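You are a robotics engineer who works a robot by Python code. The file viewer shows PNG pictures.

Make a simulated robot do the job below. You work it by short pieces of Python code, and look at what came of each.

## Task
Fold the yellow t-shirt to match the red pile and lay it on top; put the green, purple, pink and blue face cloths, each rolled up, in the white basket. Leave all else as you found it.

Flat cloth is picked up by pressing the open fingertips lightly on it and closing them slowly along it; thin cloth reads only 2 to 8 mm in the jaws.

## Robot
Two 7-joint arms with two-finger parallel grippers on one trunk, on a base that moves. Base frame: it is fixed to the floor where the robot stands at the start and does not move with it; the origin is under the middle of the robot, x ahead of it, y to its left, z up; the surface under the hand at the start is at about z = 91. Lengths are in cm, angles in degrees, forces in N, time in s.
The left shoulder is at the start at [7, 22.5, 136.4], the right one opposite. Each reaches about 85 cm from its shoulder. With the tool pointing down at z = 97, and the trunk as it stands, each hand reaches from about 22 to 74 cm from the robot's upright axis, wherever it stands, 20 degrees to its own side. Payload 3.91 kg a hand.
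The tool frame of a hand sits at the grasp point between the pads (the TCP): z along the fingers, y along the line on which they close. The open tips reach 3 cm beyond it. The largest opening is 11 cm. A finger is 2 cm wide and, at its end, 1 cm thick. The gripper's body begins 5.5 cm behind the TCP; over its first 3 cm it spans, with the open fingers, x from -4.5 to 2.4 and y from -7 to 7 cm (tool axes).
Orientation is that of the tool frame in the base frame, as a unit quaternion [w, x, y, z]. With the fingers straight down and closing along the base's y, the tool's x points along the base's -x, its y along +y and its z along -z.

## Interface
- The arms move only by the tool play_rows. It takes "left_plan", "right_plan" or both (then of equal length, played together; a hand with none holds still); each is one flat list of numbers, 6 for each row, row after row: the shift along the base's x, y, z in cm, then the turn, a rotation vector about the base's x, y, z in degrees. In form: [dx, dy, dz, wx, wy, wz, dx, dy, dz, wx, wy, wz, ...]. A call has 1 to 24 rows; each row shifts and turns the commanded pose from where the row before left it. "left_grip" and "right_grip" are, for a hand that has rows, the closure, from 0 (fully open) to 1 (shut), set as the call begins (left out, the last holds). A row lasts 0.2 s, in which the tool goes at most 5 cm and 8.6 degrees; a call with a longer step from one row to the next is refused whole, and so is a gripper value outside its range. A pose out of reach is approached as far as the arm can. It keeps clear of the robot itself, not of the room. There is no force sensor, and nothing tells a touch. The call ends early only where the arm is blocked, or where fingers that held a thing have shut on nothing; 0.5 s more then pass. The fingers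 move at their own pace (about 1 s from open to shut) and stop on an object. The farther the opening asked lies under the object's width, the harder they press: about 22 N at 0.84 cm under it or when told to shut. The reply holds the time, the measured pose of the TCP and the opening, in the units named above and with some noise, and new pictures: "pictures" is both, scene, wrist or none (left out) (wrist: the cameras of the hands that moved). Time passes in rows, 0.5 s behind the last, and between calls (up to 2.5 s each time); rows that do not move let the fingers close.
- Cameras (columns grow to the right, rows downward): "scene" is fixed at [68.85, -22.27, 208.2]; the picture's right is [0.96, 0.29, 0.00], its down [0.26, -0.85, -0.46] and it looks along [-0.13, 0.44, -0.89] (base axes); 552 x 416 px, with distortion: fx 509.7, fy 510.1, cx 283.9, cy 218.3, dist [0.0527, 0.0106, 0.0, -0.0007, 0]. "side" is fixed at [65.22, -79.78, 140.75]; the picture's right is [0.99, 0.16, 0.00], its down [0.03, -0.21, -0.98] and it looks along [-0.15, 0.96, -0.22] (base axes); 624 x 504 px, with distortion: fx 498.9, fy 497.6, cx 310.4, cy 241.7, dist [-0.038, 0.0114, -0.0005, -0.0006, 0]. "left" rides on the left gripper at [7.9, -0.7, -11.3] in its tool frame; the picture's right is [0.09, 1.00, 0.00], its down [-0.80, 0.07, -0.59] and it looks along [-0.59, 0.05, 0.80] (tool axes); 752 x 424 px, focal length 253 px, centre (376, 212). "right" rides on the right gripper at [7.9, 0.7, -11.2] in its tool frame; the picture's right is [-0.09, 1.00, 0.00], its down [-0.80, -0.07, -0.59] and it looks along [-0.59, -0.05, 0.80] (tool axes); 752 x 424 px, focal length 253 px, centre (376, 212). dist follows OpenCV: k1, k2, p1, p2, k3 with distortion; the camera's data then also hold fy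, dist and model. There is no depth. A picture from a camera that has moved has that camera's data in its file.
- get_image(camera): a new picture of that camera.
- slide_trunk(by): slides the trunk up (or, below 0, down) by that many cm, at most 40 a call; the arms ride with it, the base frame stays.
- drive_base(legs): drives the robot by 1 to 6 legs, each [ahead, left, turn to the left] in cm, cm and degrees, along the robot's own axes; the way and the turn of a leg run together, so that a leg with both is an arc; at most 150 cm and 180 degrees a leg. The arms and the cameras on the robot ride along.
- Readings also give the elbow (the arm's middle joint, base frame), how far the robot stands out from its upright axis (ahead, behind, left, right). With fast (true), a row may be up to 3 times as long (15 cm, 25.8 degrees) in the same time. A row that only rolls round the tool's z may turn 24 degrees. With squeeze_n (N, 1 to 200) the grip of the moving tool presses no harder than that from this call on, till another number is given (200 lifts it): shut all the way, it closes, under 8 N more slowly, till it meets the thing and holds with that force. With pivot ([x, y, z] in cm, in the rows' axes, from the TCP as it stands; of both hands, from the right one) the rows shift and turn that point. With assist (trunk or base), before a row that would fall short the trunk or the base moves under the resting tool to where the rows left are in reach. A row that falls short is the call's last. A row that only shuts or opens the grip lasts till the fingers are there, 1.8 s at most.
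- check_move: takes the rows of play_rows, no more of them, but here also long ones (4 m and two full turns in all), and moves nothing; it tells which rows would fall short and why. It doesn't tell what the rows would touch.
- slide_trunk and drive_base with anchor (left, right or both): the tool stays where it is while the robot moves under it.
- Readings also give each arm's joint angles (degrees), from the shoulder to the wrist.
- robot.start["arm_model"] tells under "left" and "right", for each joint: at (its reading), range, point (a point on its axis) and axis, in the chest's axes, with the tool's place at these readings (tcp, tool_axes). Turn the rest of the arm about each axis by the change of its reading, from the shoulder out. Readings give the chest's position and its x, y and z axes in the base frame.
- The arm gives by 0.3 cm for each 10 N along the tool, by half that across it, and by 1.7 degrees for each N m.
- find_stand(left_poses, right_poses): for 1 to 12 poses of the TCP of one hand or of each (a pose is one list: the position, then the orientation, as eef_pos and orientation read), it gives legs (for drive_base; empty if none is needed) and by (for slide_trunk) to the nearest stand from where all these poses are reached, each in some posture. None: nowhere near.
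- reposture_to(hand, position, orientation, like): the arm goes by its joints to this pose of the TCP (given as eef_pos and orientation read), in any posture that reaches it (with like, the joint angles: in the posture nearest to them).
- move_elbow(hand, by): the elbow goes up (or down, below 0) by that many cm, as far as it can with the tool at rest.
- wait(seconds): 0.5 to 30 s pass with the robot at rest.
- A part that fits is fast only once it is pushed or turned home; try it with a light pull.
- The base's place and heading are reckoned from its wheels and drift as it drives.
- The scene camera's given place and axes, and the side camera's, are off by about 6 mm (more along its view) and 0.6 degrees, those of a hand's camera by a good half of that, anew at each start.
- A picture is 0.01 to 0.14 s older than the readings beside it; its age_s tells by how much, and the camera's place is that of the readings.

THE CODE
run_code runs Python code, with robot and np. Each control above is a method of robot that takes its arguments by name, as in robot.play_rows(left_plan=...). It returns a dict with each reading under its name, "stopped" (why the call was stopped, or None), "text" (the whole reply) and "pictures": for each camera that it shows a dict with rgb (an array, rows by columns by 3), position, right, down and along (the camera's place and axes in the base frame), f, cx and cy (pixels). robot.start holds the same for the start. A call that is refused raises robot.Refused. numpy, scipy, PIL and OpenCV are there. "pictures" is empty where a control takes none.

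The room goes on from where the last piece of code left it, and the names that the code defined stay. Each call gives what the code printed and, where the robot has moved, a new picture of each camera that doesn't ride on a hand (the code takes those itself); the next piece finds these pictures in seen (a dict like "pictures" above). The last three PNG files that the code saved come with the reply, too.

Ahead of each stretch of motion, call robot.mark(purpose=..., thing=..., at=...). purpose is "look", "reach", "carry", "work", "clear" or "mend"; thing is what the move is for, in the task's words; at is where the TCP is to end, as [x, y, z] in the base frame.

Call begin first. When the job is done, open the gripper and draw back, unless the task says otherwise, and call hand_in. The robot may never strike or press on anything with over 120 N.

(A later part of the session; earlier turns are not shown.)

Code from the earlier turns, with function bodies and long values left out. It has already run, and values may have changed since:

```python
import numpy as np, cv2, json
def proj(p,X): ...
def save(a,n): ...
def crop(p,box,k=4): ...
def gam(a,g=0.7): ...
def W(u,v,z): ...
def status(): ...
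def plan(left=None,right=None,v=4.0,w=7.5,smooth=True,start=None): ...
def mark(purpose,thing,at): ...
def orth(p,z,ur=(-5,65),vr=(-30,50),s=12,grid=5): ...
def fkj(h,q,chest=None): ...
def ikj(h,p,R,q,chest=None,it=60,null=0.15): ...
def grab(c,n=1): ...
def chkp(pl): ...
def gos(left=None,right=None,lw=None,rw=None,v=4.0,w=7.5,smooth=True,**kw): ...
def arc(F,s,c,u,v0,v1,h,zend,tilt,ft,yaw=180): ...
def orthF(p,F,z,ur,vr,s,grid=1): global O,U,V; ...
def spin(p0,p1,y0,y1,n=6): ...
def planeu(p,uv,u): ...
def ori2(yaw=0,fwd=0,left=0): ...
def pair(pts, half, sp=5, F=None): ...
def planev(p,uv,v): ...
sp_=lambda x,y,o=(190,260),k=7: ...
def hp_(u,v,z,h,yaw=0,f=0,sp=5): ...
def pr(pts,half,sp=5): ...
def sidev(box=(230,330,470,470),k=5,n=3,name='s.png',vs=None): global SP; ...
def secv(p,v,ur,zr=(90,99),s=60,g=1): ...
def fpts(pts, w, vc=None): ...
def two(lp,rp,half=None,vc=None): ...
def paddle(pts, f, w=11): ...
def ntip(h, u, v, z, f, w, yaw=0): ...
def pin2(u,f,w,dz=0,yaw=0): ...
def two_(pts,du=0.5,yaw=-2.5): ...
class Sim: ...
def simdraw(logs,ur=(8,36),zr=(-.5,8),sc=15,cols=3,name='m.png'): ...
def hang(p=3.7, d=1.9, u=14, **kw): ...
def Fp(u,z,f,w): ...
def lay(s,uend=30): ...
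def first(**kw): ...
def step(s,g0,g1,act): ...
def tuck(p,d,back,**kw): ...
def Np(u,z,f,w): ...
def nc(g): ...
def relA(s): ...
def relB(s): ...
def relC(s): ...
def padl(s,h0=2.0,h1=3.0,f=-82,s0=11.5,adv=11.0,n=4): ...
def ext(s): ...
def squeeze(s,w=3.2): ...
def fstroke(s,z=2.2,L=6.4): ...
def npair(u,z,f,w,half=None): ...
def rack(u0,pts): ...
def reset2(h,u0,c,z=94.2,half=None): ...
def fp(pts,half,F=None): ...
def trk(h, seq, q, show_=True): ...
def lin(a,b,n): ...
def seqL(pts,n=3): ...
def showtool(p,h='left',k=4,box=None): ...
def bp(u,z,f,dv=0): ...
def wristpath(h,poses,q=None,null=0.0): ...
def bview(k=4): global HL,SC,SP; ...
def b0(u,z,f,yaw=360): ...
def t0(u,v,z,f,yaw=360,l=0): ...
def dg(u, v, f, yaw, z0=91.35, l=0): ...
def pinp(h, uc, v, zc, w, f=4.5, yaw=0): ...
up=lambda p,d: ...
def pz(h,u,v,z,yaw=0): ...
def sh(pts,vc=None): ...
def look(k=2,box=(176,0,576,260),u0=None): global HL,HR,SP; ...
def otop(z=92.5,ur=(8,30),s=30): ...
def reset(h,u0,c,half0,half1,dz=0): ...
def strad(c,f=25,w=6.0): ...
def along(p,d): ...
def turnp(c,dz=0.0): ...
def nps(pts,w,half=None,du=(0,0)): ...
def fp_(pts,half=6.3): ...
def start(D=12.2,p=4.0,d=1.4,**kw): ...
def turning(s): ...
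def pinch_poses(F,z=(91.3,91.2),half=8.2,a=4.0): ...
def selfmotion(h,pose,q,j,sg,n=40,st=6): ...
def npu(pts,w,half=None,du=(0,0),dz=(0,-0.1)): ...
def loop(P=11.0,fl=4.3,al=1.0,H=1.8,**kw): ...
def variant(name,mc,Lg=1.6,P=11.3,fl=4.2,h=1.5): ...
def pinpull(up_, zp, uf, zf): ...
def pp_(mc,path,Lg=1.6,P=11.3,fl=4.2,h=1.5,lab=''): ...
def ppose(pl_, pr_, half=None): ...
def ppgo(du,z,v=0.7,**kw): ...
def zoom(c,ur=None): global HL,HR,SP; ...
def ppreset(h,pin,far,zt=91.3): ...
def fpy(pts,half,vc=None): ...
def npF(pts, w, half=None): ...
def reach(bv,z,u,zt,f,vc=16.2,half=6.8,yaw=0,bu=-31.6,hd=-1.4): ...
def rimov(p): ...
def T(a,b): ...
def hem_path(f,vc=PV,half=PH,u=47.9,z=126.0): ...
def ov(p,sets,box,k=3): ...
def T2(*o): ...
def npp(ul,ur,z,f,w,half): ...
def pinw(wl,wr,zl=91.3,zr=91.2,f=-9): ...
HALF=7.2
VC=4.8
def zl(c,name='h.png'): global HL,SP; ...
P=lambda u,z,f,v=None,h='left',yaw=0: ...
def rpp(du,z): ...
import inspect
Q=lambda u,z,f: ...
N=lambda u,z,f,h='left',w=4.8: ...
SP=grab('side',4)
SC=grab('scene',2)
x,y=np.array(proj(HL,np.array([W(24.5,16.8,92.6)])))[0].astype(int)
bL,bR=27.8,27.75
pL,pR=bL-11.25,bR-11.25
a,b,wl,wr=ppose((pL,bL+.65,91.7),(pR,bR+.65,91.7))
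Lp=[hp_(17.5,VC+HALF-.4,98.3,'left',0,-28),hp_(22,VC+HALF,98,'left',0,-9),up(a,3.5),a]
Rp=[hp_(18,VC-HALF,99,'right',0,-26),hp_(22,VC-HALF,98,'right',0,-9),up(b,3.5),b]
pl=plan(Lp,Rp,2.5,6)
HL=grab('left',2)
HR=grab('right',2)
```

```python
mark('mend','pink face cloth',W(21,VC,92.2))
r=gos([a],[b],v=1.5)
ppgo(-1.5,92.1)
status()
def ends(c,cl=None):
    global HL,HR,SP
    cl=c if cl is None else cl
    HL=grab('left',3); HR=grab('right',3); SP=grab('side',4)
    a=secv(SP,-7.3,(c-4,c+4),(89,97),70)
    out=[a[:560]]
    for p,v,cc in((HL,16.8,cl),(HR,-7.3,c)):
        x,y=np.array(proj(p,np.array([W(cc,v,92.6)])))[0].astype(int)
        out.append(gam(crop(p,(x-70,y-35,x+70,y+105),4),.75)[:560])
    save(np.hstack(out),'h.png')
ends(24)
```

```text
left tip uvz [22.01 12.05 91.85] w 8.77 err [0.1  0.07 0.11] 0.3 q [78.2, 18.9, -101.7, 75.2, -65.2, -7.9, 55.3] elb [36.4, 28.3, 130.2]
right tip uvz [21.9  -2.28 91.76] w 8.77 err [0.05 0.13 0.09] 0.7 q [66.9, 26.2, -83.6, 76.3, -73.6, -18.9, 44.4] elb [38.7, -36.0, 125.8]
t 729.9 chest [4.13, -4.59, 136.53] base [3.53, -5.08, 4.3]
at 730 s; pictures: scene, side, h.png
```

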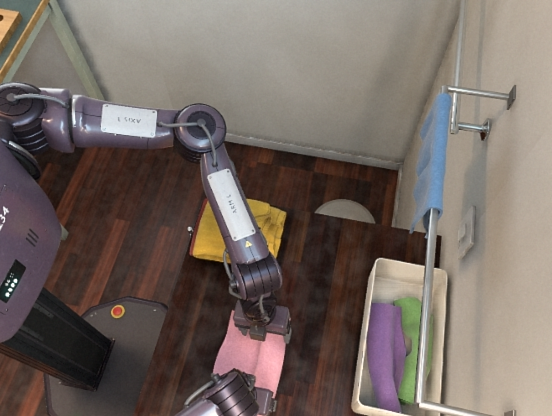

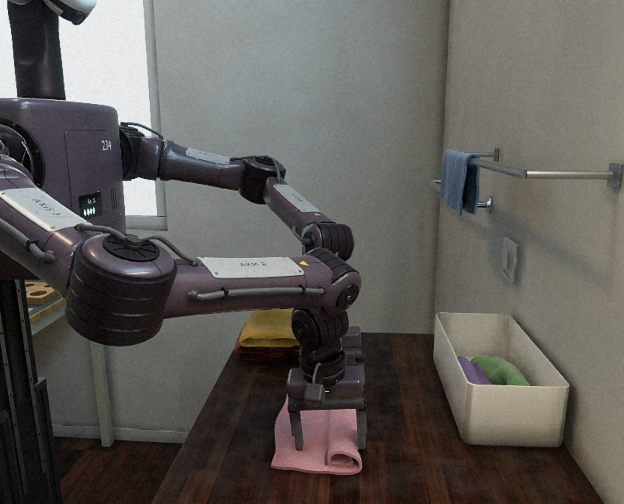

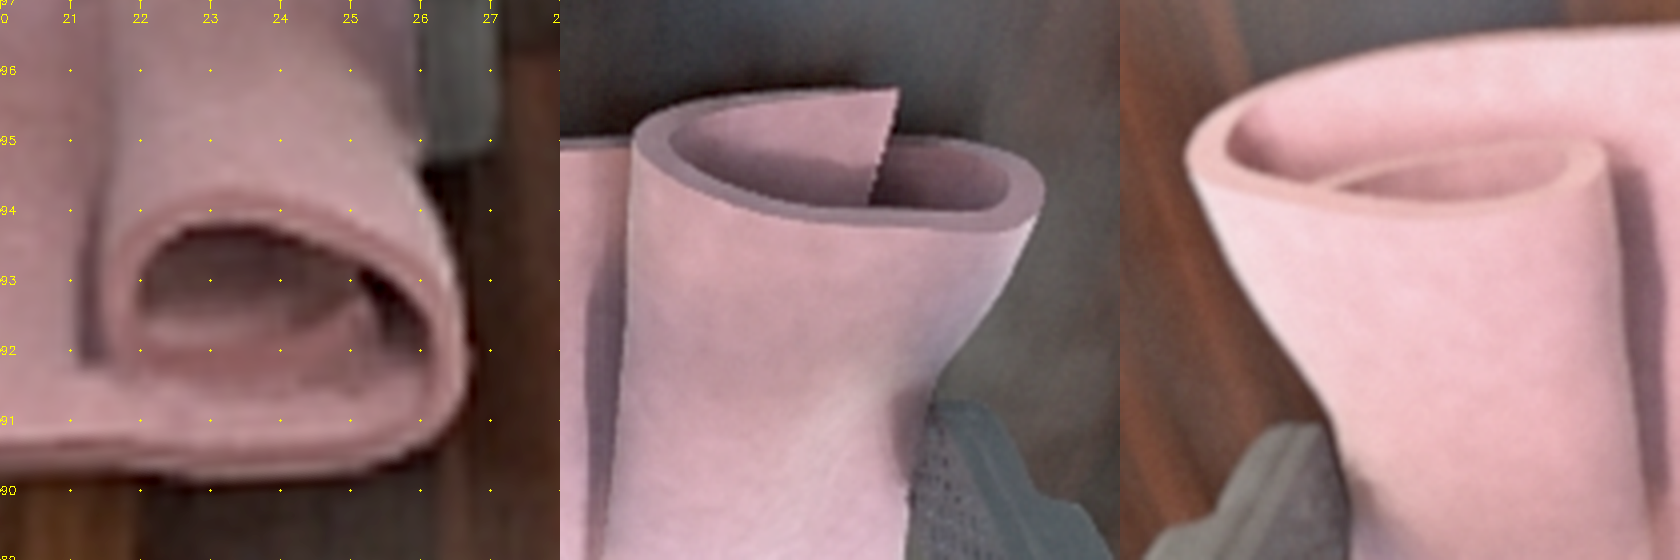

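```python
ppgo(-3.3,92.9)
status(); ends(22.5)
```

```text
left tip uvz [21.09 12.06 92.32] w 7.09 err [0.09 0.07 0.12] 0.5 q [78.1, 22.9, -102.3, 85.0, -62.0, -16.7, 58.9] elb [35.7, 30.3, 130.3]
right tip uvz [20.97 -2.25 92.22] w 7.02 err [0.02 0.16 0.1 ] 0.5 q [65.2, 31.1, -84.1, 87.0, -69.2, -26.3, 47.5] elb [37.5, -38.4, 125.5]
t 731.1 chest [4.08, -4.6, 136.53] base [3.53, -5.08, 4.3]
at 731 s; pictures: scene, side, h.png
```

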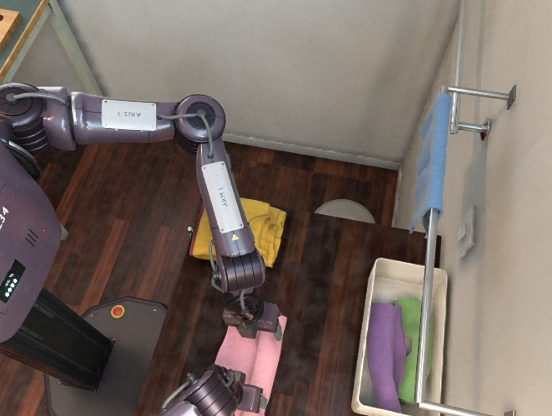

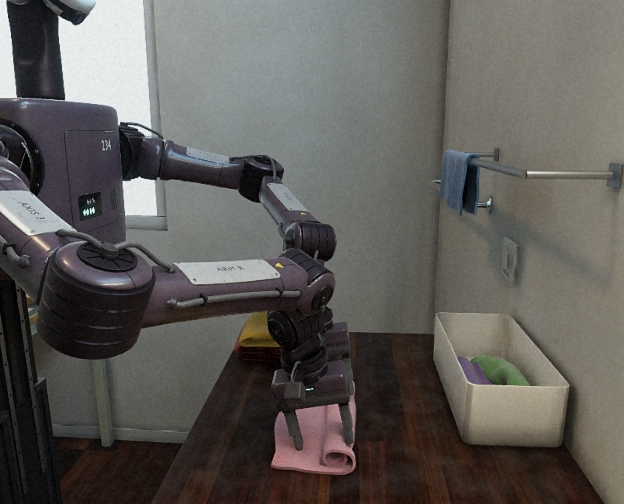

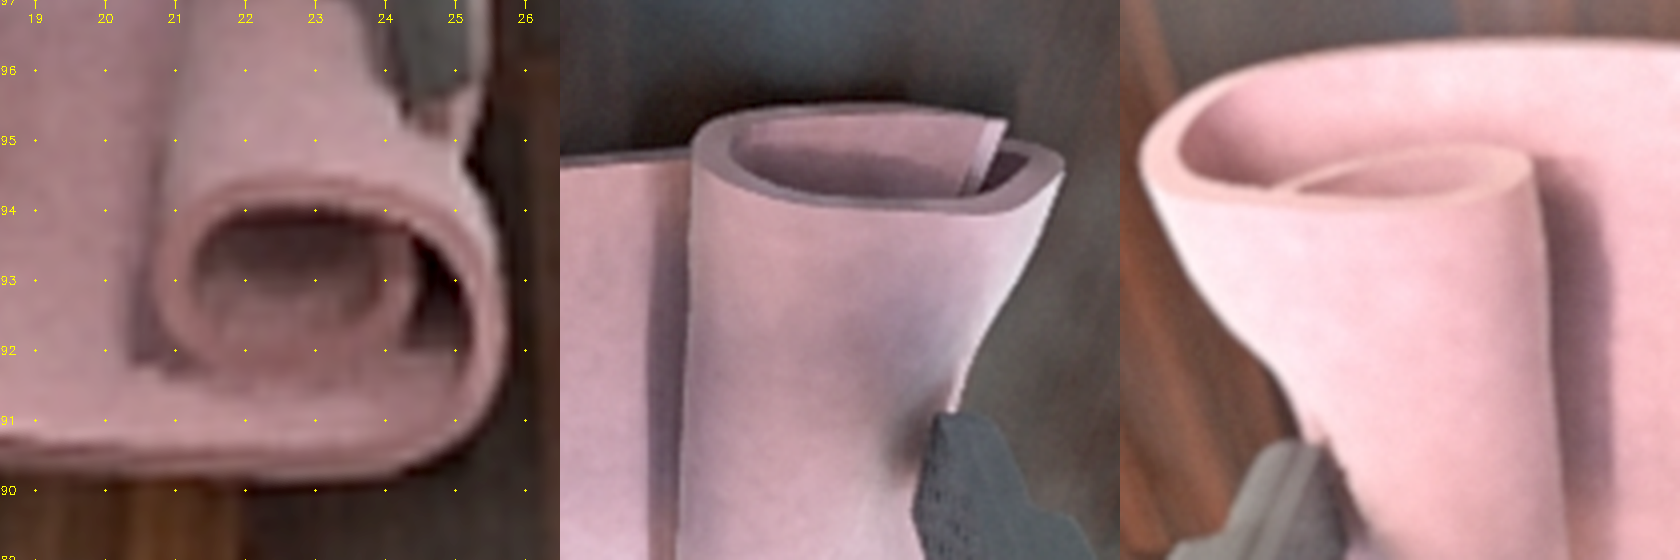

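```python
ppgo(-5,93.3); ppgo(-6.6,93.6)
status(); ends(21.5)
```

```text
left tip uvz [19.38 12.09 92.8 ] w 4.12 err [0.07 0.09 0.14] 0.5 q [76.6, 28.5, -106.2, 100.3, -52.8, -37.7, 62.1] elb [34.2, 33.0, 129.7]
right tip uvz [19.21 -2.31 92.72] w 4.12 err [-0.07  0.1   0.12] 0.3 q [61.2, 39.5, -88.5, 103.8, -54.1, -44.6, 45.9] elb [34.9, -42.4, 124.8]
t 733.5 chest [4.02, -4.61, 136.53] base [3.53, -5.08, 4.3]
at 734 s; pictures: scene, side, h.png
```

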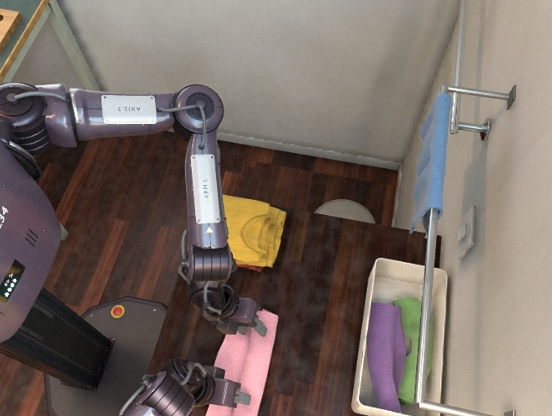

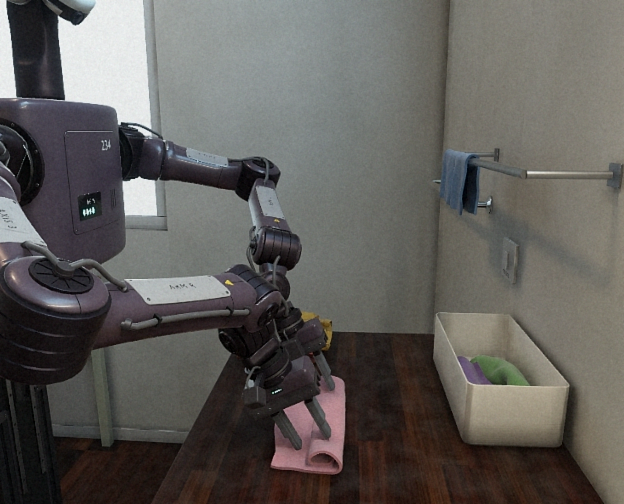

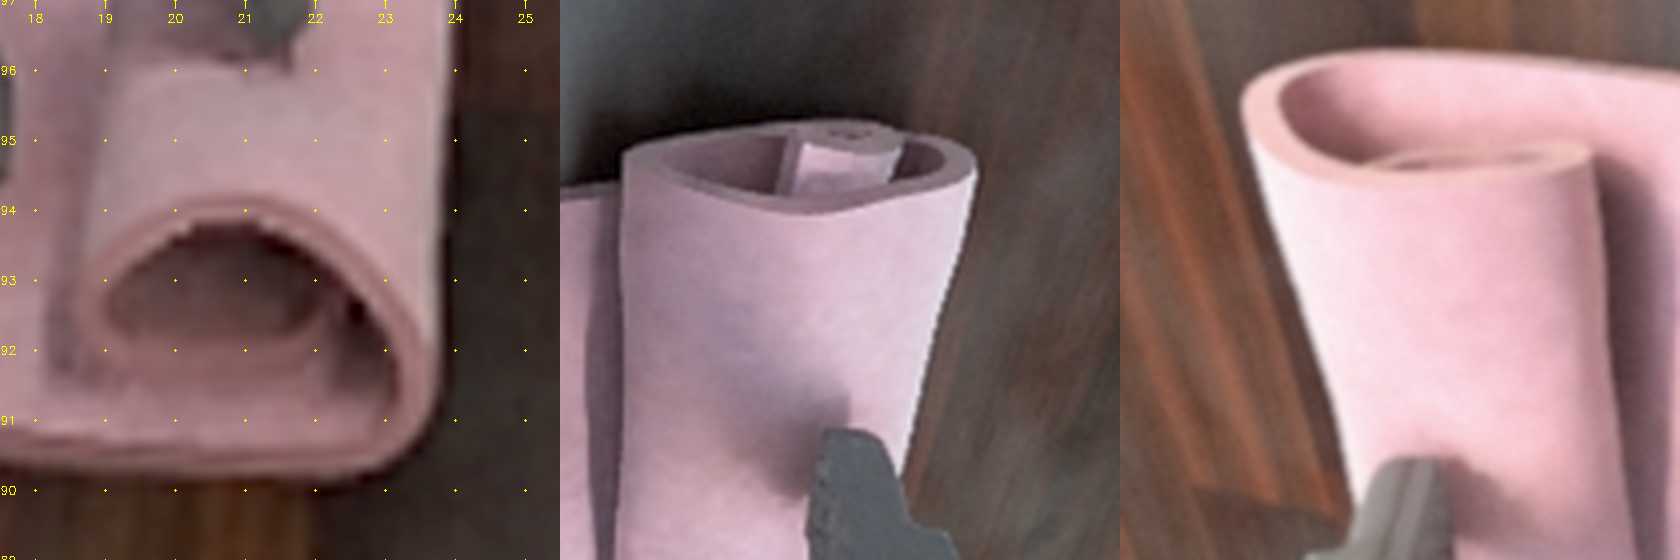

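```python
mark('mend','pink face cloth',W(20.3,12,95))
g=pinpull(14.1,91.3,26.0,91.7); print(g)
a=hp_(g[0],VC+HALF,g[1],'left',0,g[2])
r=gos([hp_(19.2,12,94.6,'left',0,-20)],None,v=2,w=6)
r=gos([hp_(20.2,12,95.6,'left',0,-8),up(a,3.8)],None,lw=10.9,v=2,w=6)
status(); ends(21.5,22.5)
save(np.hstack([orth(HL,92.4,(10,32),(3,19),34,2),orth(HR,92.4,(10,32),(-10,6),34,2)]),'c.png')
```

```text
(np.float64(20.549717773208304), np.float64(91.51679723607423), np.float64(-1.925183708323182), np.float64(10.906720791217035))
left tip uvz [20.65 11.97 95.33] w 10.87 err [0.11 0.   0.02] 0.5 q [81.3, 20.5, -99.2, 79.5, -70.8, -4.7, 58.7] elb [36.5, 29.1, 131.7]
right tip uvz [19.22 -2.31 92.72] w 4.12 err [-0.06  0.1   0.12] 0.3 q [61.3, 39.6, -88.3, 104.1, -54.5, -44.7, 46.2] elb [34.9, -42.4, 124.7]
t 735.8 chest [4.11, -4.62, 136.38] base [3.53, -5.08, 4.3]
at 736 s; pictures: scene, side, h.png, c.png
```

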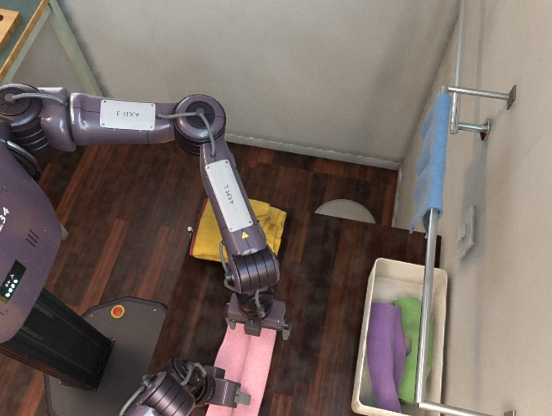

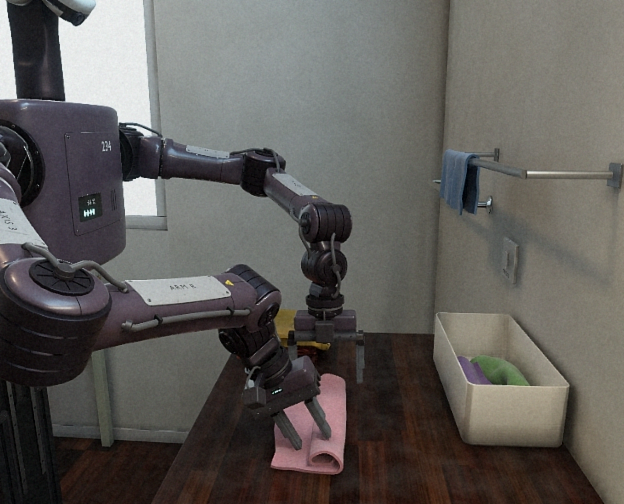

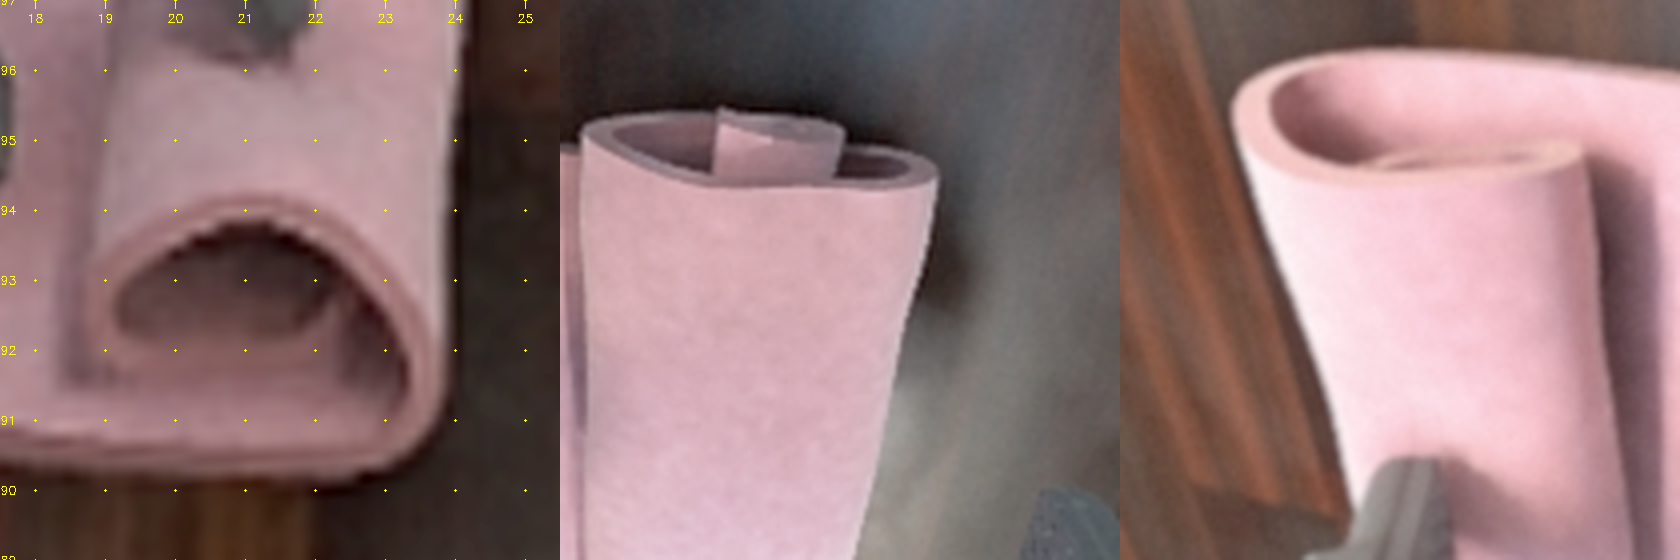

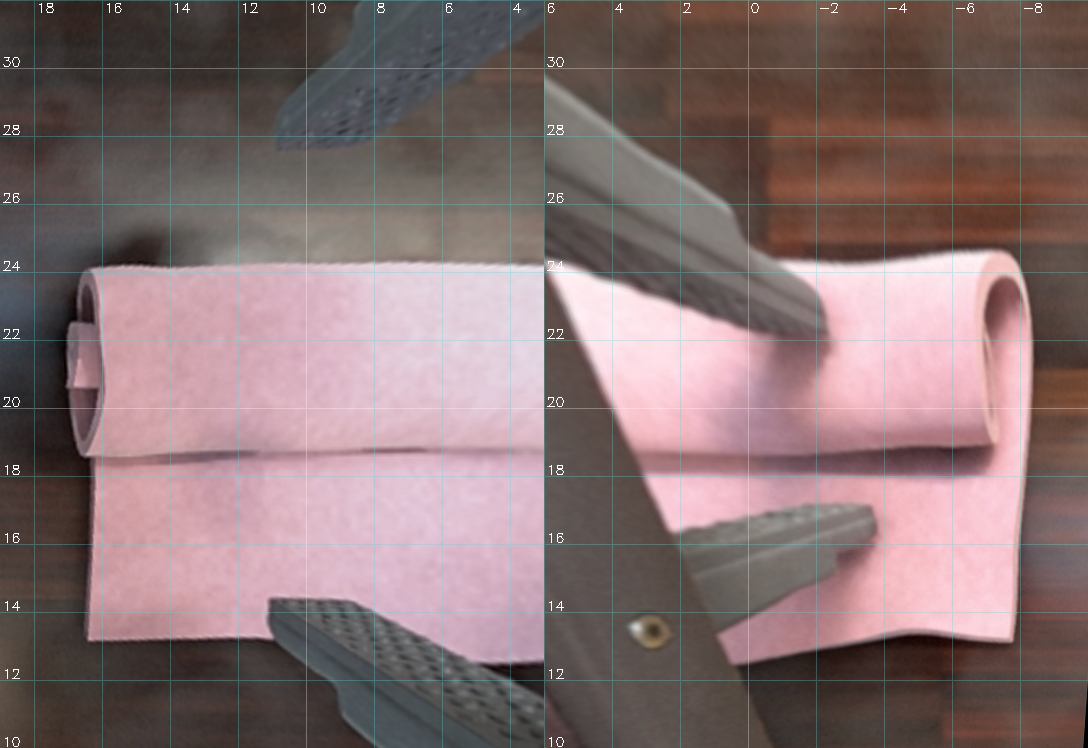

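```python
bL,bR=24.2,24.1; pL,pR=13.5,13.4
a,b,wl,wr=ppose((pL,bL+.7,91.7),(pR,bR+.9,91.7)); print(wl,wr)
mark('mend','pink face cloth',W(19.7,12,91.5))
r=gos([up(a,2.2),a],None,lw=wl,v=1.5,w=6)
a2,_,wl2,_=ppose((pL,bL-.3,91.8),(pR,bR+.9,91.7))
r=gos([a2],[hp_(19.2,-2.4,94.6,'right',0,-20)],lw=wl2,v=2,w=6)
r=gos(None,[hp_(19.6,-2.4,95.6,'right',0,-8),up(b,3.8)],rw=wr,v=2,w=6)
status(); ends(21.5,21.5)
save(np.hstack([orth(HL,92.4,(10,32),(3,19),34,2),orth(HR,92.4,(10,32),(-10,6),34,2)]),'c.png')
```

```text
10.407015385279358 10.608725166873405
left tip uvz [19.36 12.02 91.67] w 9.34 err [0.19 0.04 0.1 ] 0.7 q [77.4, 20.5, -100.8, 79.5, -67.2, -8.2, 58.3] elb [36.1, 29.1, 129.8]
right tip uvz [19.76 -2.35 95.14] w 10.66 err [ 0.05  0.07 -0.1 ] 0.2 q [73.9, 28.7, -88.7, 84.3, -76.5, -12.6, 53.0] elb [39.3, -37.1, 128.9]
t 740.0 chest [4.17, -4.62, 136.41] base [3.53, -5.08, 4.3]
at 740 s; pictures: scene, side, h.png, c.png
```

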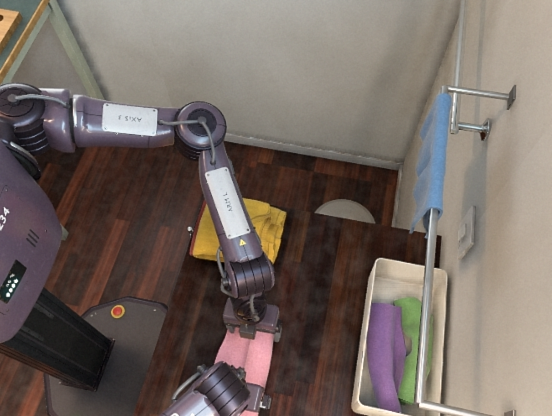

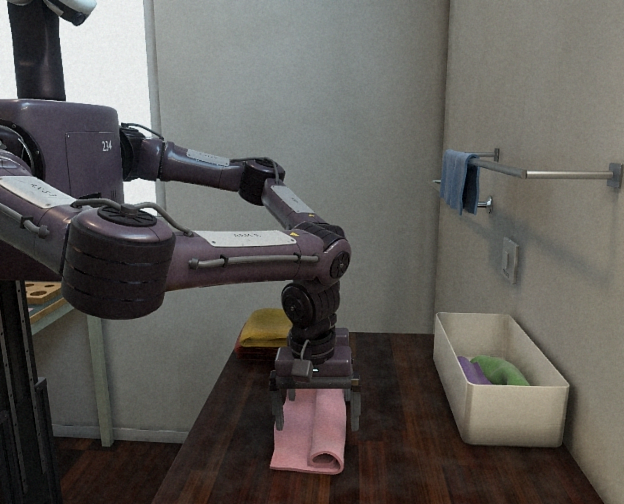

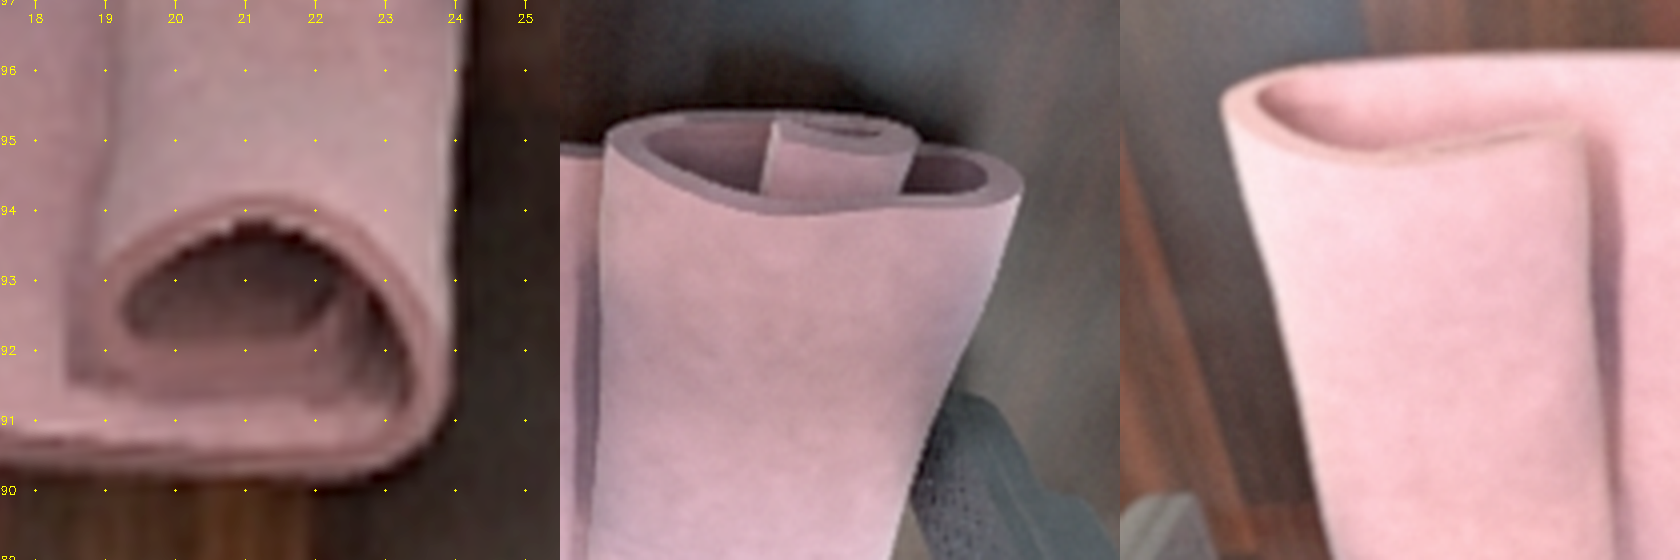

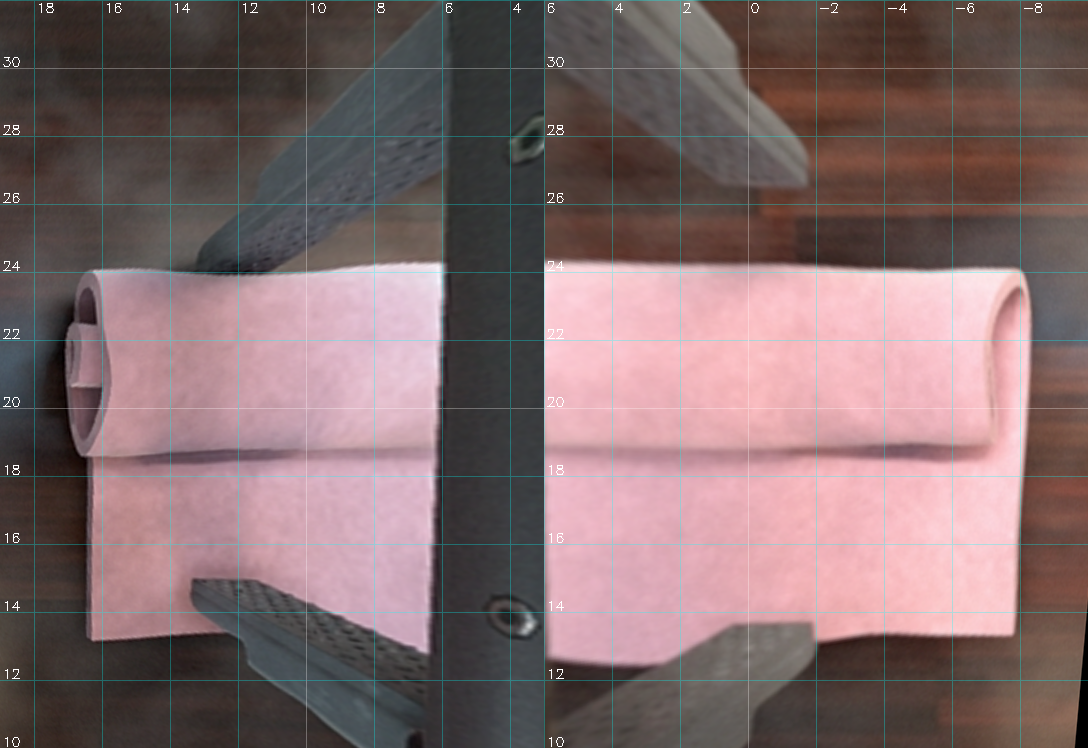

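```python
mark('mend','pink face cloth',W(16,VC,92.7))
_,b,_,wr=ppose((pL,bL,91.7),(pR,bR+.7,91.7))
r=gos(None,[b],rw=wr,v=1.5)
ppgo(-1.5,92.0); ppgo(-3.3,92.8)
status(); ends(19.5)
```

```text
left tip uvz [17.72 12.11 92.26] w 6.35 err [0.03 0.12 0.11] 0.3 q [76.8, 25.8, -102.0, 92.8, -62.8, -20.9, 63.3] elb [34.9, 31.7, 129.8]
right tip uvz [17.69 -2.27 92.18] w 6.44 err [0.11 0.14 0.11] 0.3 q [71.9, 33.8, -95.7, 95.8, -64.6, -23.9, 56.1] elb [38.0, -39.7, 128.3]
t 744.0 chest [4.06, -4.58, 136.54] base [3.53, -5.08, 4.3]
at 744 s; pictures: scene, side, h.png
```

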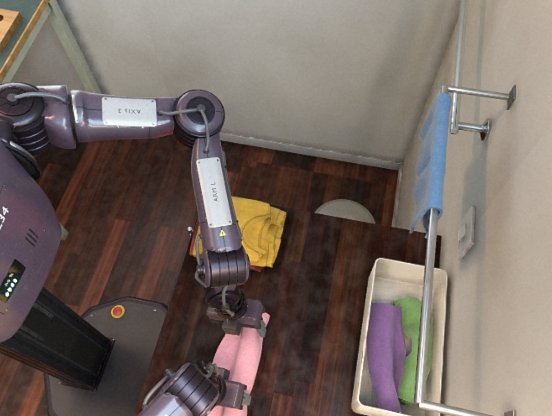

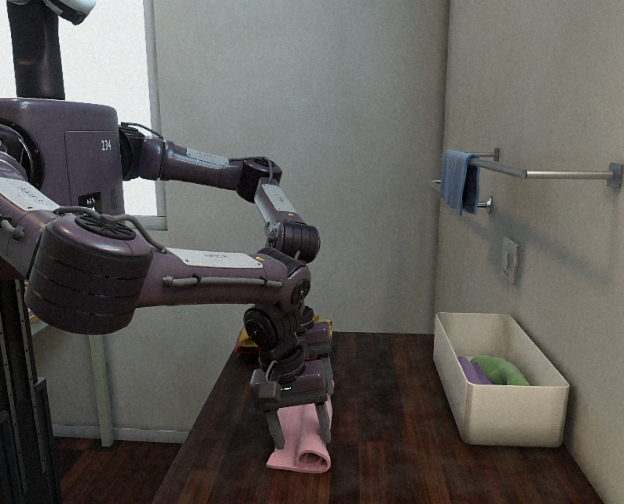

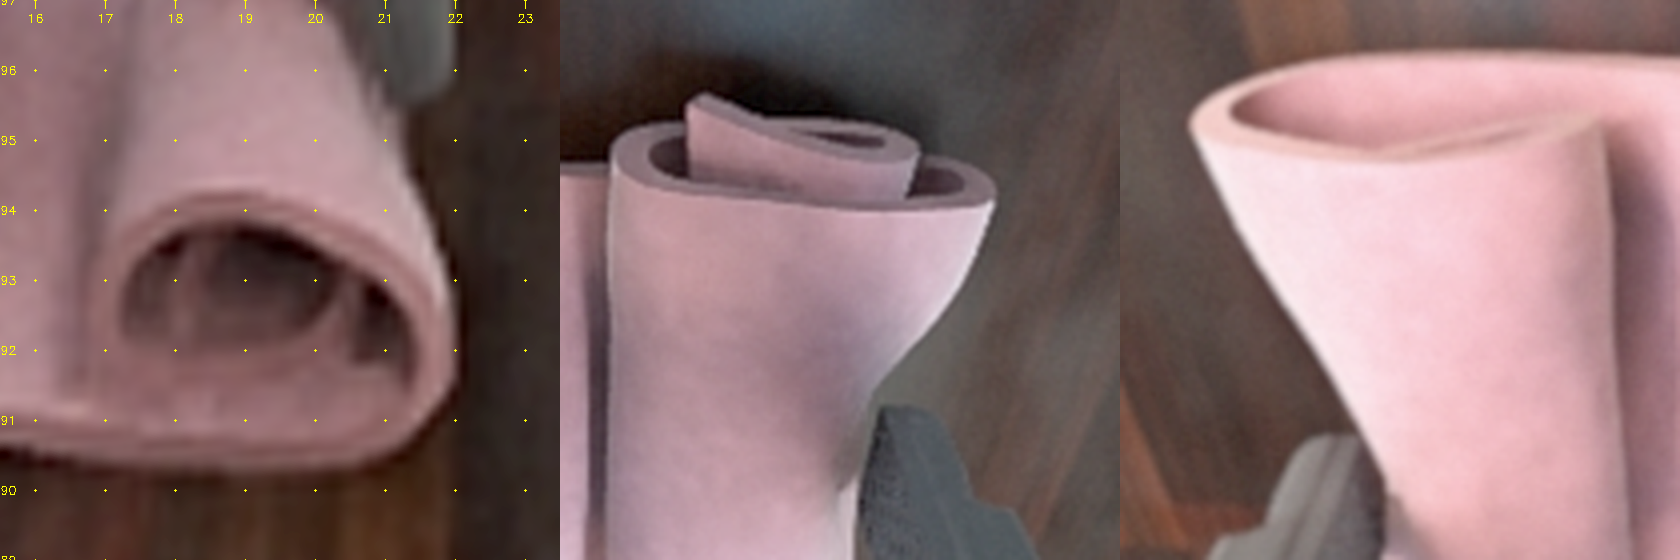

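```python
ppgo(-5,93.4); ppgo(-6.5,93.7)
status(); ends(17.5)
```

```text
left tip uvz [16.05 12.08 92.84] w 3.65 err [0.03 0.1  0.1 ] 0.5 q [76.2, 30.1, -109.2, 107.9, -51.1, -45.7, 65.4] elb [33.7, 33.7, 129.4]
right tip uvz [15.96 -2.28 92.77] w 3.65 err [0.02 0.13 0.09] 0.3 q [68.7, 41.2, -102.2, 111.8, -46.8, -49.0, 51.9] elb [35.6, -43.1, 127.4]
t 746.1 chest [3.96, -4.6, 136.46] base [3.53, -5.08, 4.3]
at 746 s; pictures: scene, side, h.png
```

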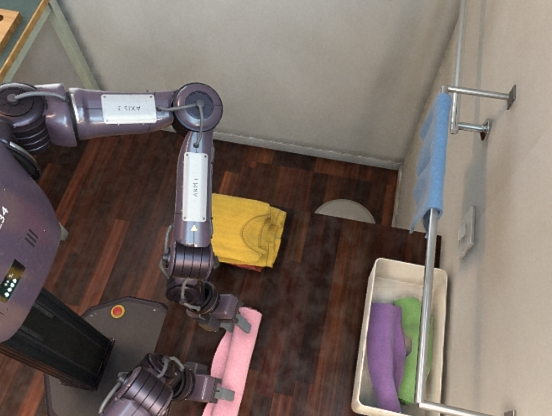

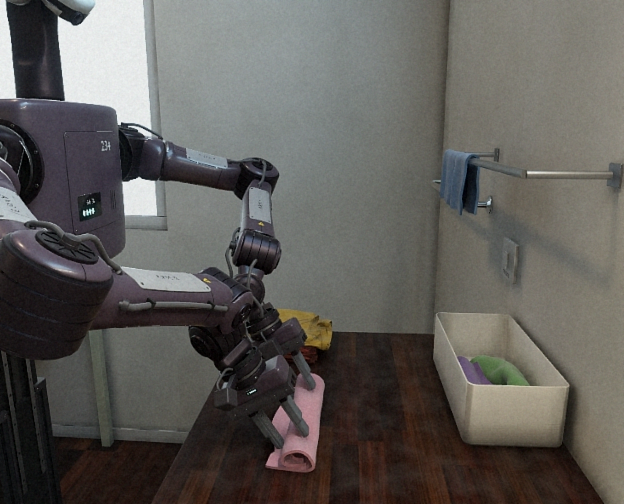

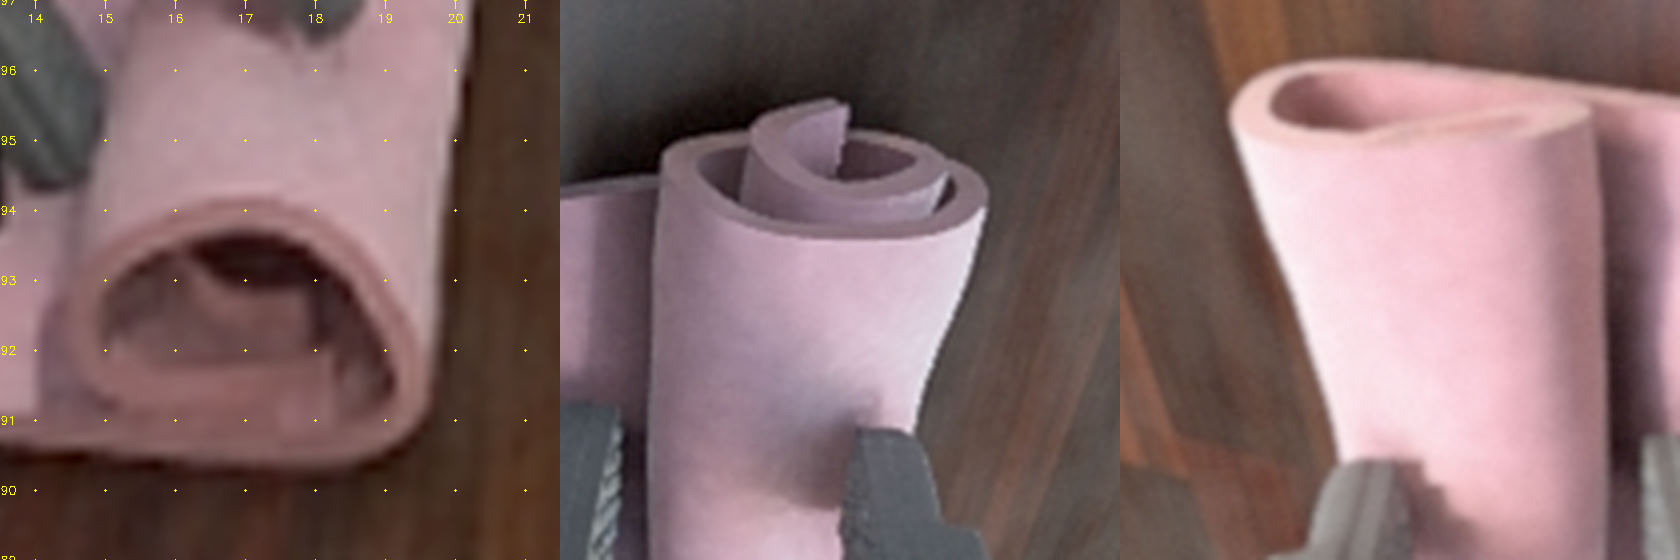

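```python
mark('mend','pink face cloth',W(17,12,95.3))
r=gos([hp_(15.9,12,94.7,'left',0,-23)],None,v=2,w=6)
r=gos([hp_(16.6,12,95.7,'left',0,-10),hp_(17.1,12,95.4,'left',0,-3)],None,lw=8.4,v=2,w=6)
status(); ends(17.5,18)
save(np.hstack([orth(HL,92.4,(6,26),(3,19),36,2),orth(HL,91.4,(6,26),(3,19),36,2),orth(HR,91.4,(6,26),(-10,6),36,2)]),'c.png')
```

```text
left tip uvz [17.17 12.07 95.42] w 8.44 err [0.07 0.09 0.02] 0.3 q [79.7, 24.3, -97.9, 89.3, -71.6, -9.7, 63.5] elb [35.6, 31.0, 131.2]
right tip uvz [16.04 -2.29 92.81] w 3.87 err [0.09 0.12 0.13] 0.2 q [68.7, 41.4, -102.2, 112.0, -46.7, -49.0, 51.8] elb [35.6, -43.2, 127.4]
t 748.8 chest [4.06, -4.6, 136.46] base [3.53, -5.08, 4.3]
at 749 s; pictures: scene, side, h.png, c.png
```

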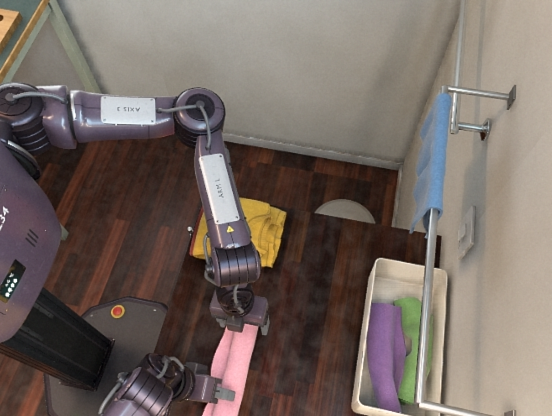

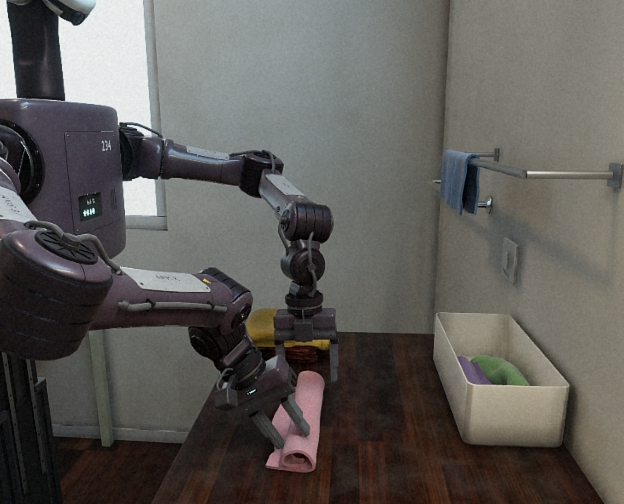

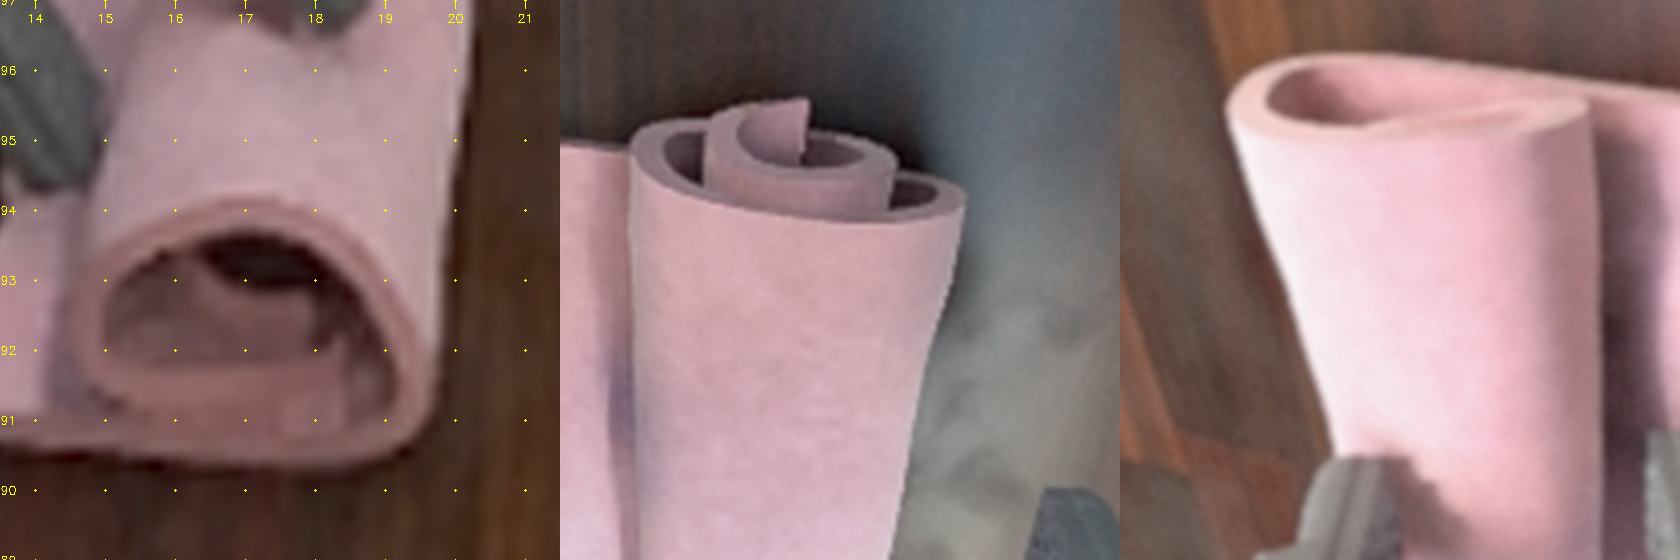

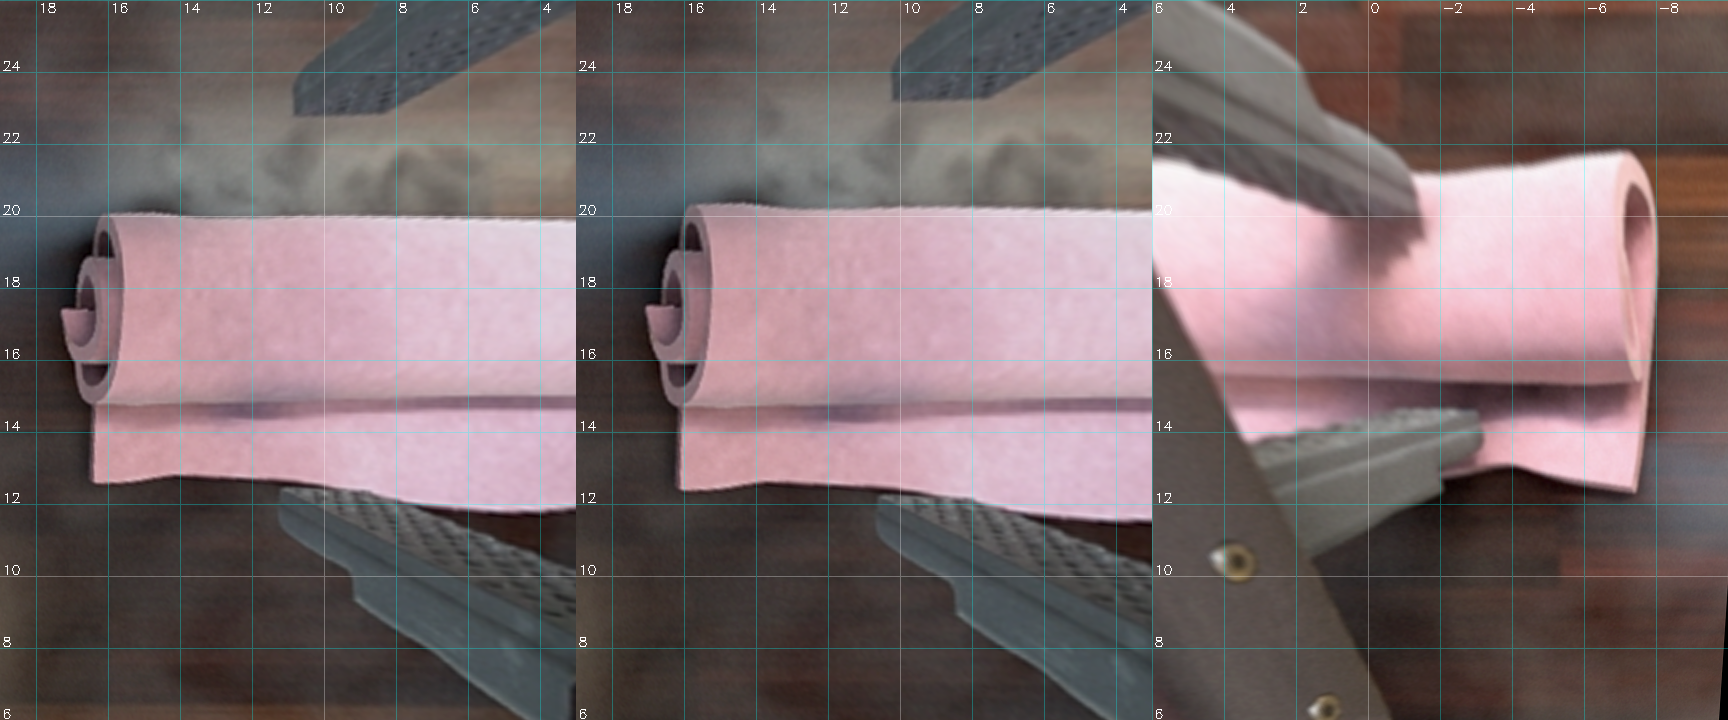

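```python
bL,bR=20.0,19.8; pL,pR=12.3,12.3
a,b,wl,wr=ppose((pL,bL+.5,91.7),(pR,bR+.9,91.7)); print(wl,wr)
mark('mend','pink face cloth',W(16.9,12,91.5))
r=gos([up(a,2.0),a],None,lw=wl,v=1.5,w=6)
a2,_,wl2,_=ppose((pL,bL-.2,91.8),(pR,bR+.9,91.7))
r=gos([a2],[hp_(15.9,-2.4,94.7,'right',0,-23)],lw=wl2,v=2,w=6)
r=gos(None,[hp_(16.6,-2.4,95.7,'right',0,-10),up(b,3.8)],rw=wr,v=2,w=6)
status(); ends(17.5,17.5)
save(np.hstack([orth(HL,92.4,(6,26),(3,19),36,2),orth(HR,92.4,(6,26),(-10,6),36,2)]),'c.png')
```

```text
7.209750300709516 7.4120449356859694
left tip uvz [16.7  12.07 91.69] w 6.53 err [0.15 0.08 0.1 ] 0.4 q [75.8, 23.8, -99.8, 87.4, -67.3, -13.3, 61.9] elb [35.2, 30.7, 129.3]
right tip uvz [17.04 -2.35 95.2 ] w 7.43 err [ 0.02  0.05 -0.06] 0.3 q [76.2, 31.9, -93.6, 92.9, -73.4, -12.8, 58.4] elb [38.9, -38.7, 130.1]
t 752.7 chest [4.13, -4.61, 136.52] base [3.53, -5.08, 4.3]
at 753 s; pictures: scene, side, h.png, c.png
```

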